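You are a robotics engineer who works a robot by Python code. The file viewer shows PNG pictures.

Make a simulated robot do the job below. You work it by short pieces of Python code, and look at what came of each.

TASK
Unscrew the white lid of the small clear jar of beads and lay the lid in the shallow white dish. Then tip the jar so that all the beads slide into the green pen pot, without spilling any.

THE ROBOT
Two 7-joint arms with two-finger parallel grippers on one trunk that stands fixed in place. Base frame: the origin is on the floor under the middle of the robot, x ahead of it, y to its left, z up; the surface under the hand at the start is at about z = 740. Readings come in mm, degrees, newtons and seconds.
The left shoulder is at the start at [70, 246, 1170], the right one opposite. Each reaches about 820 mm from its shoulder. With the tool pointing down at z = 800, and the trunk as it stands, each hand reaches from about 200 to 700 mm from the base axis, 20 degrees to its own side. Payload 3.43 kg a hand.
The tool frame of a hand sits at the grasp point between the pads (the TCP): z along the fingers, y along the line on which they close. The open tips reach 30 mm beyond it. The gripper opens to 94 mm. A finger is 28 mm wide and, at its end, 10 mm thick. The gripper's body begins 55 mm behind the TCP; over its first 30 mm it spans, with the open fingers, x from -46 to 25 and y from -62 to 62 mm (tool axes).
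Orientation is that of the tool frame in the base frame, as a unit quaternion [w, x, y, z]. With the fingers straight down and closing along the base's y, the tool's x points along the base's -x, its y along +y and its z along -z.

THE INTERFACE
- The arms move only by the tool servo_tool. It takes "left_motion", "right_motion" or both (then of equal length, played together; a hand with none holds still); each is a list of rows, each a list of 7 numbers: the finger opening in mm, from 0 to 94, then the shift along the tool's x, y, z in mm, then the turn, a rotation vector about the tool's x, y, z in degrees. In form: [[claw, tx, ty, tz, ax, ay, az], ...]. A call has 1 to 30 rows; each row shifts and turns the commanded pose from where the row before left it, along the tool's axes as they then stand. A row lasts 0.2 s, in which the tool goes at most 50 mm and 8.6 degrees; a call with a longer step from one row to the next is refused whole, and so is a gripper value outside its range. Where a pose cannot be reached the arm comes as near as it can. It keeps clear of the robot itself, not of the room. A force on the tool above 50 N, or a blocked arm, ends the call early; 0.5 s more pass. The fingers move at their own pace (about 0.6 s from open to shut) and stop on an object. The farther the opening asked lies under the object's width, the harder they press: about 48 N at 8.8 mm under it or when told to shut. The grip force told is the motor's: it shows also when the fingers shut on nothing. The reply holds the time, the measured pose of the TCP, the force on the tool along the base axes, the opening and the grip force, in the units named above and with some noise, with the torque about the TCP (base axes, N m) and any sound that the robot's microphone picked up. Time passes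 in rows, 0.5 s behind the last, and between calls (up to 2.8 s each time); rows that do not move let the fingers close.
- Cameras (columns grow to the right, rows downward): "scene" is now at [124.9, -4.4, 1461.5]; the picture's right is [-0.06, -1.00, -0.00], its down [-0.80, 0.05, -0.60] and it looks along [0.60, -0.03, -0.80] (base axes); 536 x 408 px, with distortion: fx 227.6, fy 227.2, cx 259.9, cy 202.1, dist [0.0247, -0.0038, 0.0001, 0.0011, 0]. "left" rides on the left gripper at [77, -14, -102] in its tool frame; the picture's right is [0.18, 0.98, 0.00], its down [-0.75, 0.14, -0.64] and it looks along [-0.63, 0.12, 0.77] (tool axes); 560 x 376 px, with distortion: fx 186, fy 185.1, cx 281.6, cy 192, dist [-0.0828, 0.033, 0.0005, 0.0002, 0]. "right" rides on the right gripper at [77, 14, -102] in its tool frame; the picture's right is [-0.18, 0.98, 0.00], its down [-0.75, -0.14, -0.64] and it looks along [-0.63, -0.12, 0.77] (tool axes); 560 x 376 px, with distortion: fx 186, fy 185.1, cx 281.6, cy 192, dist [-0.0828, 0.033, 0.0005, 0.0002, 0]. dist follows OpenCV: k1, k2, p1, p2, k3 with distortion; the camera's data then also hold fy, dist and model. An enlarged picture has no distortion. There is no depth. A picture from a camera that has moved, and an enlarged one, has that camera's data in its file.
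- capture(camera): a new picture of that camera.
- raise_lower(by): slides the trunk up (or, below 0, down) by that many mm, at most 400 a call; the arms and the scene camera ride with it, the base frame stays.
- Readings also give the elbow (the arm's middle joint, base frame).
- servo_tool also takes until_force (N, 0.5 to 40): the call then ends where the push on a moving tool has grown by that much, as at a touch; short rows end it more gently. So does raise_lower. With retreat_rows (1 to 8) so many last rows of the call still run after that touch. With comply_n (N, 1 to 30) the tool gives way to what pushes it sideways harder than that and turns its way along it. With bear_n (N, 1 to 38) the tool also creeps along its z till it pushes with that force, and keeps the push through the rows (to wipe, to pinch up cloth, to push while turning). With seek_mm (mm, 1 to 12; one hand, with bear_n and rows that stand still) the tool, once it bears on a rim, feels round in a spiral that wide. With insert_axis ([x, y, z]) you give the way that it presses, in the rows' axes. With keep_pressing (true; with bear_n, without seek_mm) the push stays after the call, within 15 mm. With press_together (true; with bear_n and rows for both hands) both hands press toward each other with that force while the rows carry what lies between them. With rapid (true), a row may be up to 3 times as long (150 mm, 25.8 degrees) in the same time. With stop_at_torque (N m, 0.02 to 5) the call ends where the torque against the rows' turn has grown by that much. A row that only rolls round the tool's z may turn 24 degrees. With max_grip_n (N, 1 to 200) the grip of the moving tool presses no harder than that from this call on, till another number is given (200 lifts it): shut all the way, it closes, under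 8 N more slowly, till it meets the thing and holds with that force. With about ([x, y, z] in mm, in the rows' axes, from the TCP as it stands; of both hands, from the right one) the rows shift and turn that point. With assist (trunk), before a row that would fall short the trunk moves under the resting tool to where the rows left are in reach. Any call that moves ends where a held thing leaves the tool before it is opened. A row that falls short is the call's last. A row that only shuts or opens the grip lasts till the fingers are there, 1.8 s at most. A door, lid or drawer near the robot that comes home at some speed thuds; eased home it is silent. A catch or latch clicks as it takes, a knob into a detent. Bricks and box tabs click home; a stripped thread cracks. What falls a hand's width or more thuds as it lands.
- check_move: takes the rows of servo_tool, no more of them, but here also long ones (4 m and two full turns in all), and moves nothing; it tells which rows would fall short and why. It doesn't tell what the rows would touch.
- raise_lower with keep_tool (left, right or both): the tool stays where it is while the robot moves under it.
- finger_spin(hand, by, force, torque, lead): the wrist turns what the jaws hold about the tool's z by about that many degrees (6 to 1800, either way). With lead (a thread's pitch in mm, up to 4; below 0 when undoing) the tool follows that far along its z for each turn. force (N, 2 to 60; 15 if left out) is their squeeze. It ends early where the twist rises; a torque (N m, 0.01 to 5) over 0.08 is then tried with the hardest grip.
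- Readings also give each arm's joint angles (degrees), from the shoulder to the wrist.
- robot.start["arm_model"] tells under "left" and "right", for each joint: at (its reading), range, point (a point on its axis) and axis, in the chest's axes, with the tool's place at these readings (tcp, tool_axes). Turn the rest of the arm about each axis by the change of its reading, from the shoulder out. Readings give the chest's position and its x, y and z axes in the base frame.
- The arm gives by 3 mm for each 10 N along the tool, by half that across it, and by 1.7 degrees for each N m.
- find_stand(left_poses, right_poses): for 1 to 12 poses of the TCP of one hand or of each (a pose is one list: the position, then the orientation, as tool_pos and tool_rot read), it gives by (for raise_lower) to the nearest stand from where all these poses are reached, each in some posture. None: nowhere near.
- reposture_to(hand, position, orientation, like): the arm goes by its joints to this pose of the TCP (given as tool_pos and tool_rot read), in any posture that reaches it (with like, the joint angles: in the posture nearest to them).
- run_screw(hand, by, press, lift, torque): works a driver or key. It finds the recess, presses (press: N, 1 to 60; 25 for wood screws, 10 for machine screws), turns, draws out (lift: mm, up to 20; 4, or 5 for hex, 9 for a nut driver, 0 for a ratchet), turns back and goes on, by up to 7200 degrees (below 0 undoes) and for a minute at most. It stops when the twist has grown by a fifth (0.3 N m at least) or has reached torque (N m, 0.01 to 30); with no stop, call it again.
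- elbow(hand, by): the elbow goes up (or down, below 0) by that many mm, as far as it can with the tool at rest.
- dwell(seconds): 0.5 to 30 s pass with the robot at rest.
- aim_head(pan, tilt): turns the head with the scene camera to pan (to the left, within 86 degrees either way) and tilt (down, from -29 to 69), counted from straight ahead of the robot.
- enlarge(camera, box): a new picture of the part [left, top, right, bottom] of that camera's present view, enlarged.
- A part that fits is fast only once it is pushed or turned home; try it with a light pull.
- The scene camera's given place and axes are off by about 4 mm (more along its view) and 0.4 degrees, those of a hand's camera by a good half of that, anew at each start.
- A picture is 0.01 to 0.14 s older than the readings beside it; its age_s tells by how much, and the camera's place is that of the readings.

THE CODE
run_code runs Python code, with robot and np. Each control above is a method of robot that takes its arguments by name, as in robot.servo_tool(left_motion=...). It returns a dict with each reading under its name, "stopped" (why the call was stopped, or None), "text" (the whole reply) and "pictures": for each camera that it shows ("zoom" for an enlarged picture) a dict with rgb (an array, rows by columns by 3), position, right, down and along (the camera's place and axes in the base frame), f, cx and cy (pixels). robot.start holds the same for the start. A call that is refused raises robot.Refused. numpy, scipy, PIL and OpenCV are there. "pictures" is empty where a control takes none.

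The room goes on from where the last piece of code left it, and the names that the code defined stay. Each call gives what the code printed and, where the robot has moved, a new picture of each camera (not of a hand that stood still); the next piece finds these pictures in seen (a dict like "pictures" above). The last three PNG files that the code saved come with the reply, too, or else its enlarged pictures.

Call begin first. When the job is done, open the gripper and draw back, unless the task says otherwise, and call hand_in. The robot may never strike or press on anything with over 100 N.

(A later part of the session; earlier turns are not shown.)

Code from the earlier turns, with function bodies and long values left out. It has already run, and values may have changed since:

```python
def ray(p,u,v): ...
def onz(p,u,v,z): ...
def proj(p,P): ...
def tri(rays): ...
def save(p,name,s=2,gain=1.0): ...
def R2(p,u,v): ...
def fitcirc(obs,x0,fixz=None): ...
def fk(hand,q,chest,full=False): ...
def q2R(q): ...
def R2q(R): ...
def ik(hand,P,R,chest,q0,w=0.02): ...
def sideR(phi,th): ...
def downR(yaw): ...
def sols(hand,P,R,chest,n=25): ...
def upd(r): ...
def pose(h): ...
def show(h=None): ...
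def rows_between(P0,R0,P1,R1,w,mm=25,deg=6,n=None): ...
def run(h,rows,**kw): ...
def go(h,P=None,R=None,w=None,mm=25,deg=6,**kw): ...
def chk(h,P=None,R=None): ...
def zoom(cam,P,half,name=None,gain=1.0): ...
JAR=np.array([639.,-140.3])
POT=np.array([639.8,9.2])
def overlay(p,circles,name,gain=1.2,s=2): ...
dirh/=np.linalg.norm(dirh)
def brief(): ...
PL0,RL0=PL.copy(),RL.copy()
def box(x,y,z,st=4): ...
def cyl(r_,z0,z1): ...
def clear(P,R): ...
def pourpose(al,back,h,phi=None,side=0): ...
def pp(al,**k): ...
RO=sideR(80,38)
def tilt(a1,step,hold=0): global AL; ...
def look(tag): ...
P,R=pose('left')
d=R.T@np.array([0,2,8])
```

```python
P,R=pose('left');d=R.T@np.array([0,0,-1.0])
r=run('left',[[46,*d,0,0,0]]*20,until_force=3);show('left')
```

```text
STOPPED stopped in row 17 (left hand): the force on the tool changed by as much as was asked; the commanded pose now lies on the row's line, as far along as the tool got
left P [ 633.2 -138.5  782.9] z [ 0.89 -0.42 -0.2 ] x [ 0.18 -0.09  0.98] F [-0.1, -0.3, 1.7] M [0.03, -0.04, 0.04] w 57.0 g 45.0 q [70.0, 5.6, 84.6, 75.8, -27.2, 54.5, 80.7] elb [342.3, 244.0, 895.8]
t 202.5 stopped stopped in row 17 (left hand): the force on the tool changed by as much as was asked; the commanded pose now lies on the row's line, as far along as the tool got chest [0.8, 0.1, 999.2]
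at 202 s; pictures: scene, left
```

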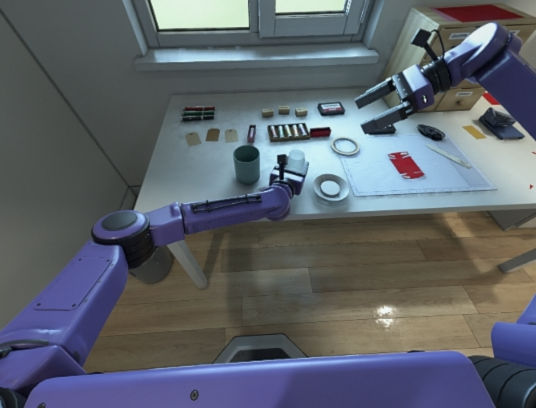

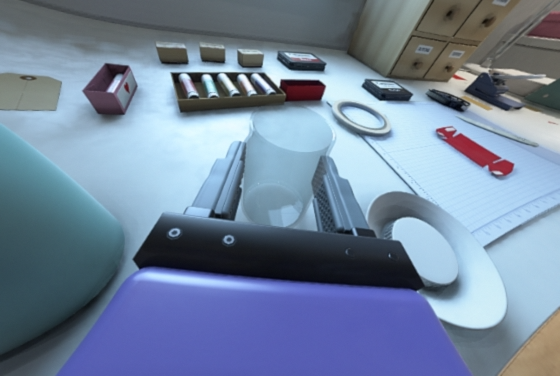

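```python
run('left',[[w,0,0,0,0,0,0] for w in (52,56,60,64,70,76,82,82)]);brief()
P,R=pose('left')
go('left',P-dirh*75+[0,0,18],RL0,w=82,mm=10,until_force=5);brief()
P,R=pose('left')
go('left',P-dirh*30+[0,0,130],RL0,w=82,mm=20)
go('left',[500,170,960],RL0,w=94,mm=25);show('left')
go('right',[625,-30,965],downR(260),mm=25);show('right')
f1=zoom('right',np.r_[POT,800],70,'f1.png',1.8)
f2=robot.capture(camera='right')['pictures']['right'];save(f2,'f2.png',2)
f3=zoom('scene',[620,-90,760],65,'f3.png',1.4)
```

```text
L [633.7, -138.8, 782.6] [-0.4, -0.2, 0.8] [-0.02, 0.0, 0.02] 82.1 | R [599.8, -291.4, 989.5] [-0.5, -0.3, 0.4] [-0.01, 0.04, 0.01] 93.6 -97.5 None
L [565.4, -106.8, 800.5] [0.1, 0.5, -0.7] [-0.01, -0.01, 0.01] 82.1 | R [599.7, -291.3, 989.6] [-0.7, -1.1, 0.2] [-0.04, -0.03, -0.01] 93.6 -97.5 None
left P [500.4 168.9 960.4] z [ 0.89 -0.41 -0.21] x [ 0.19 -0.09  0.98] F [-0.5, 0.3, 0.5] M [-0.04, 0.01, 0.0] w 94.2 g 0.0 q [87.6, 80.7, 91.8, 142.0, 7.7, 43.9, 62.7] elb [143.6, 525.5, 998.4]
t 212.9 stopped None chest [0.4, 0.4, 1002.8]
right P [625.8 -28.6 964.7] z [-0.  0. -1.] x [0.17 0.98 0.  ] F [-0.1, -0.4, -0.7] M [-0.02, -0.01, -0.01] w 93.6 g 0.0 q [113.4, -4.4, 64.6, 33.7, 85.4, 117.5, -85.0] elb [339.0, -196.2, 1104.3]
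t 215.7 stopped None chest [0.2, 0.2, 1002.8]
at 216 s; pictures: scene, right, left, f1.png, f2.png, f3.png
```

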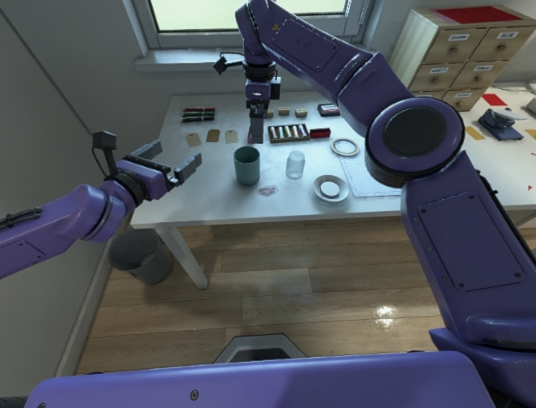

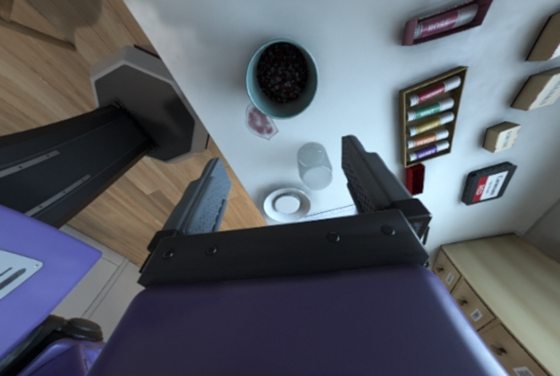

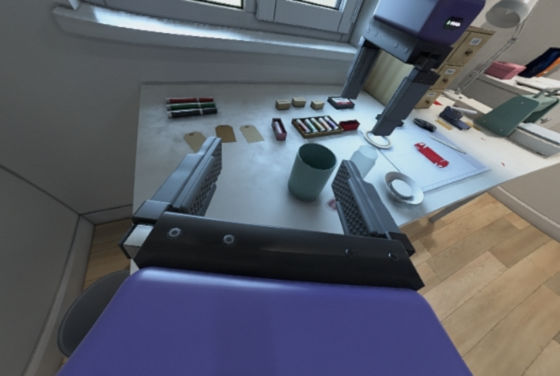

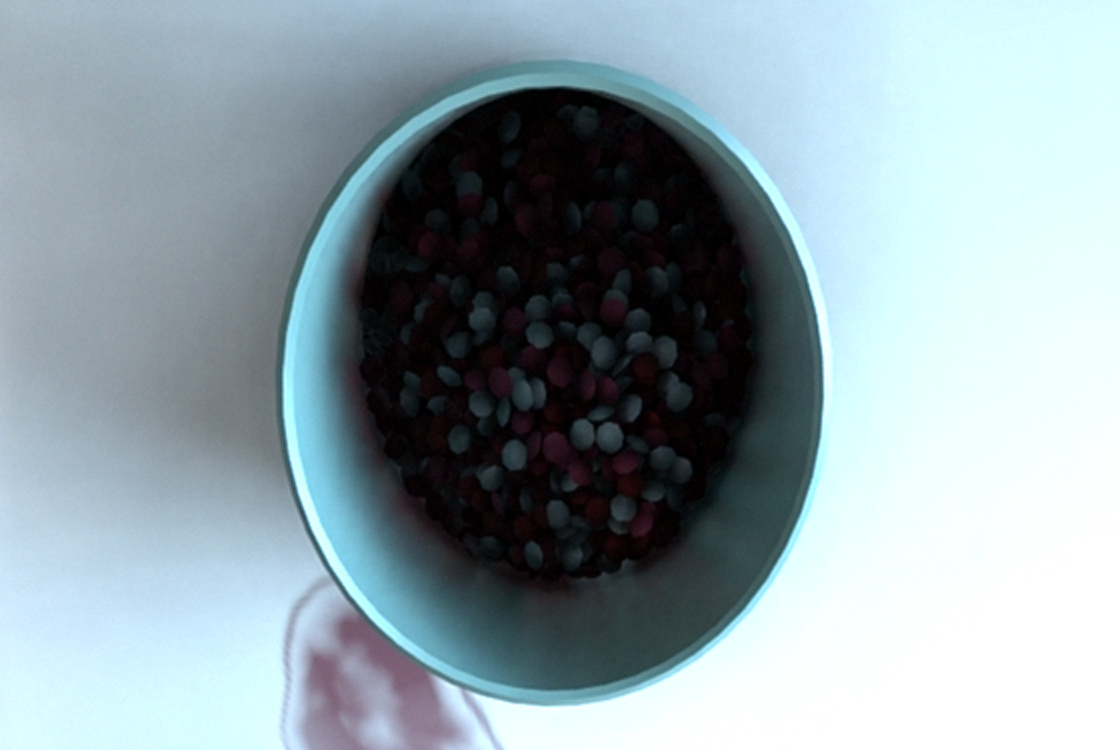

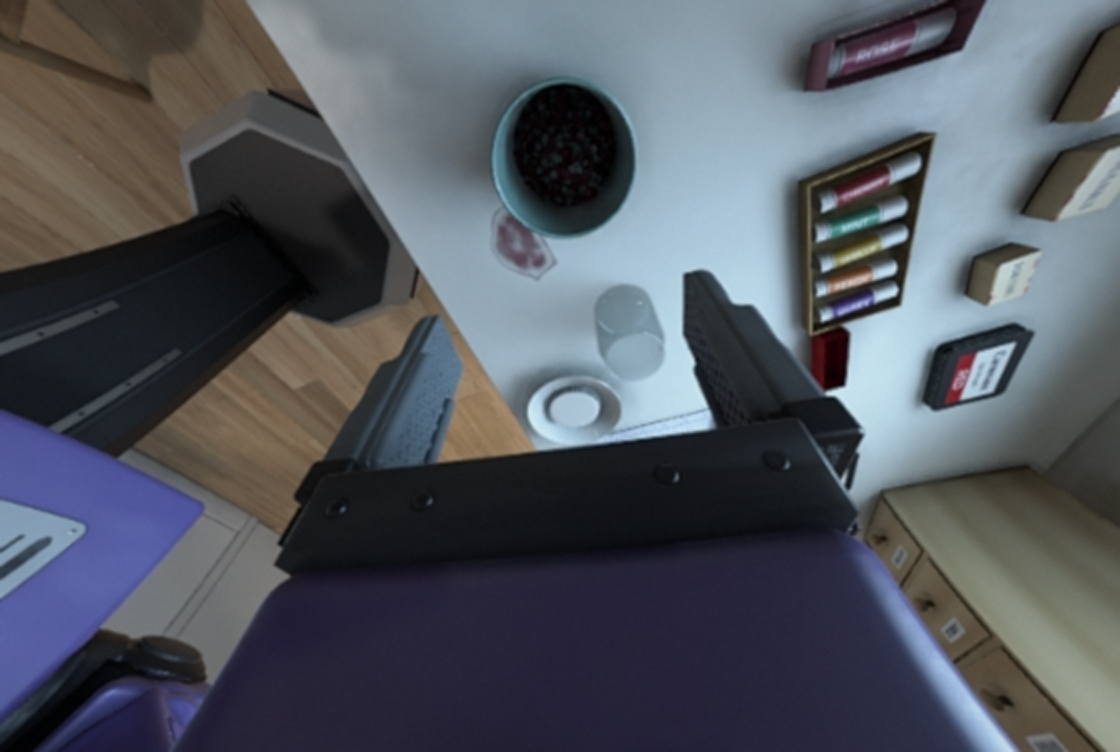

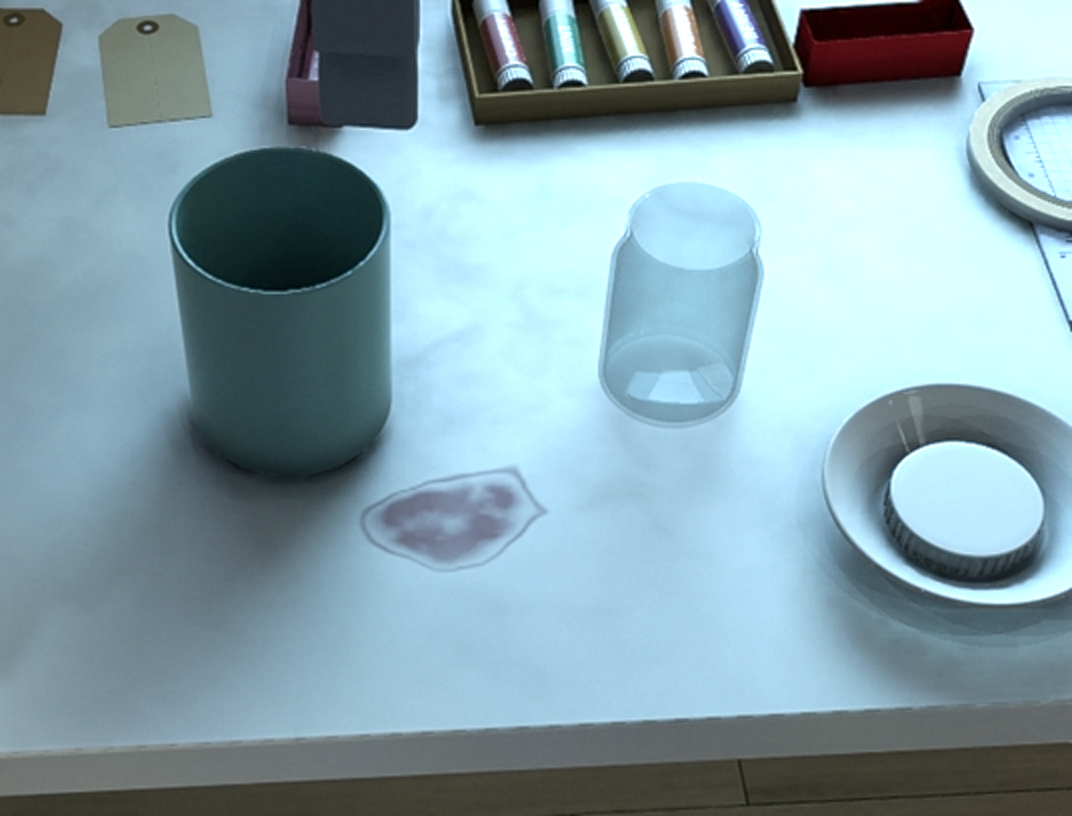

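```python
go('right',[520,-330,1010],downR(260),w=94,mm=30);show()
f4=zoom('scene',[650,-60,750],115,'f4.png',1.2)
```

```text
left P [502.4 170.2 961. ] z [ 0.89 -0.42 -0.21] x [ 0.19 -0.09  0.98] F [-0.2, 0.0, -0.4] M [0.04, 0.02, -0.03] w 94.2 g 0.0 q [87.6, 80.7, 91.8, 141.9, 7.6, 43.8, 62.8] elb [148.5, 526.8, 1001.3]
right P [ 519.8 -331.2 1008.9] z [ 0.  0. -1.] x [0.17 0.98 0.  ] F [-1.2, -0.3, 0.7] M [-0.02, 0.03, -0.02] w 93.6 g 0.1 q [139.5, 51.3, 53.7, 86.0, 77.2, 120.0, -94.2] elb [212.3, -458.2, 1144.6]
t 218.6 stopped None chest [0.4, 0.8, 1002.8]
at 219 s; pictures: scene, right, f4.png
```

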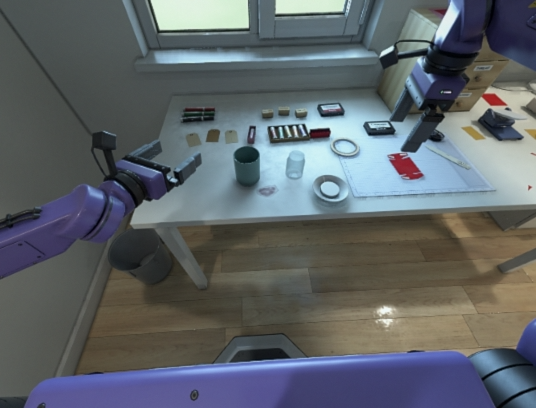

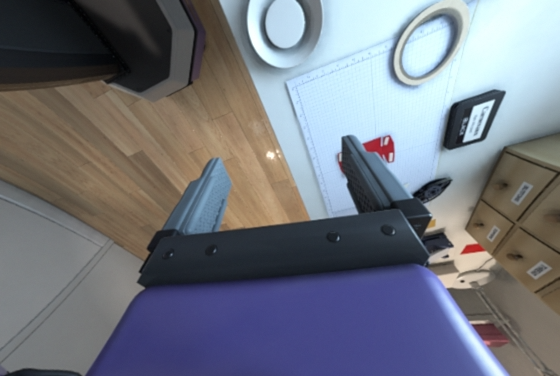

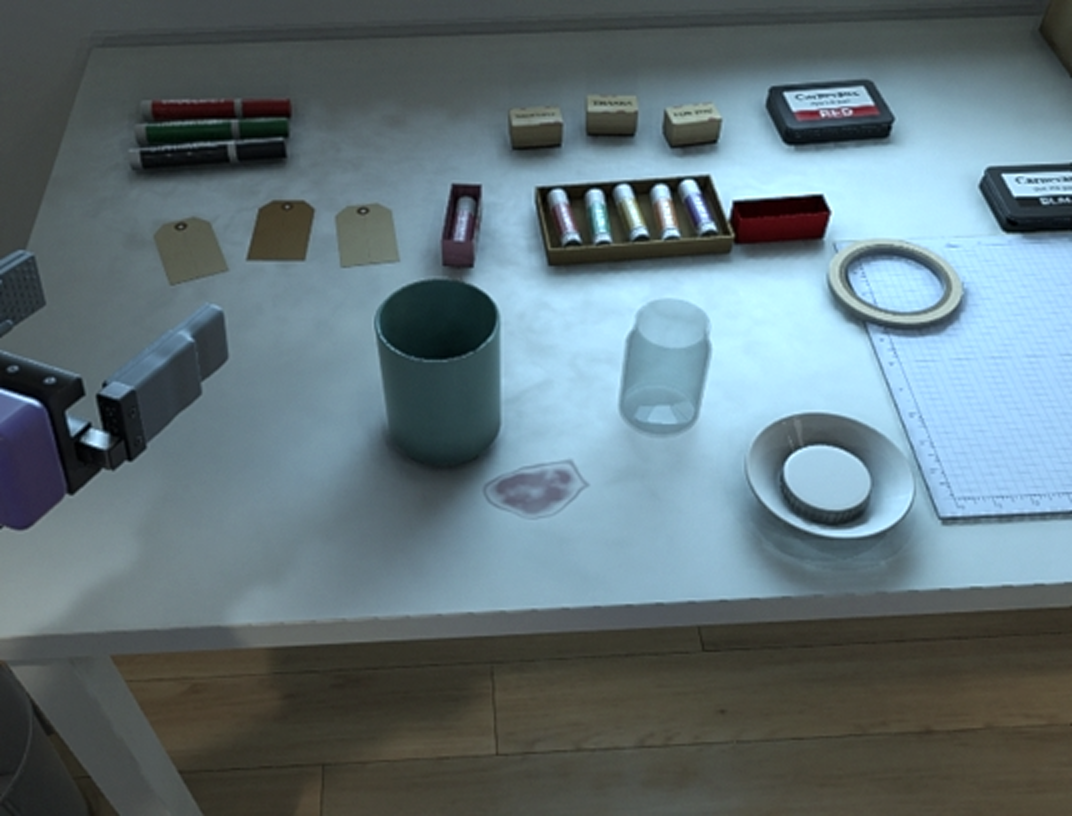

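Request:
hand_in()

```text
Handed in.
```

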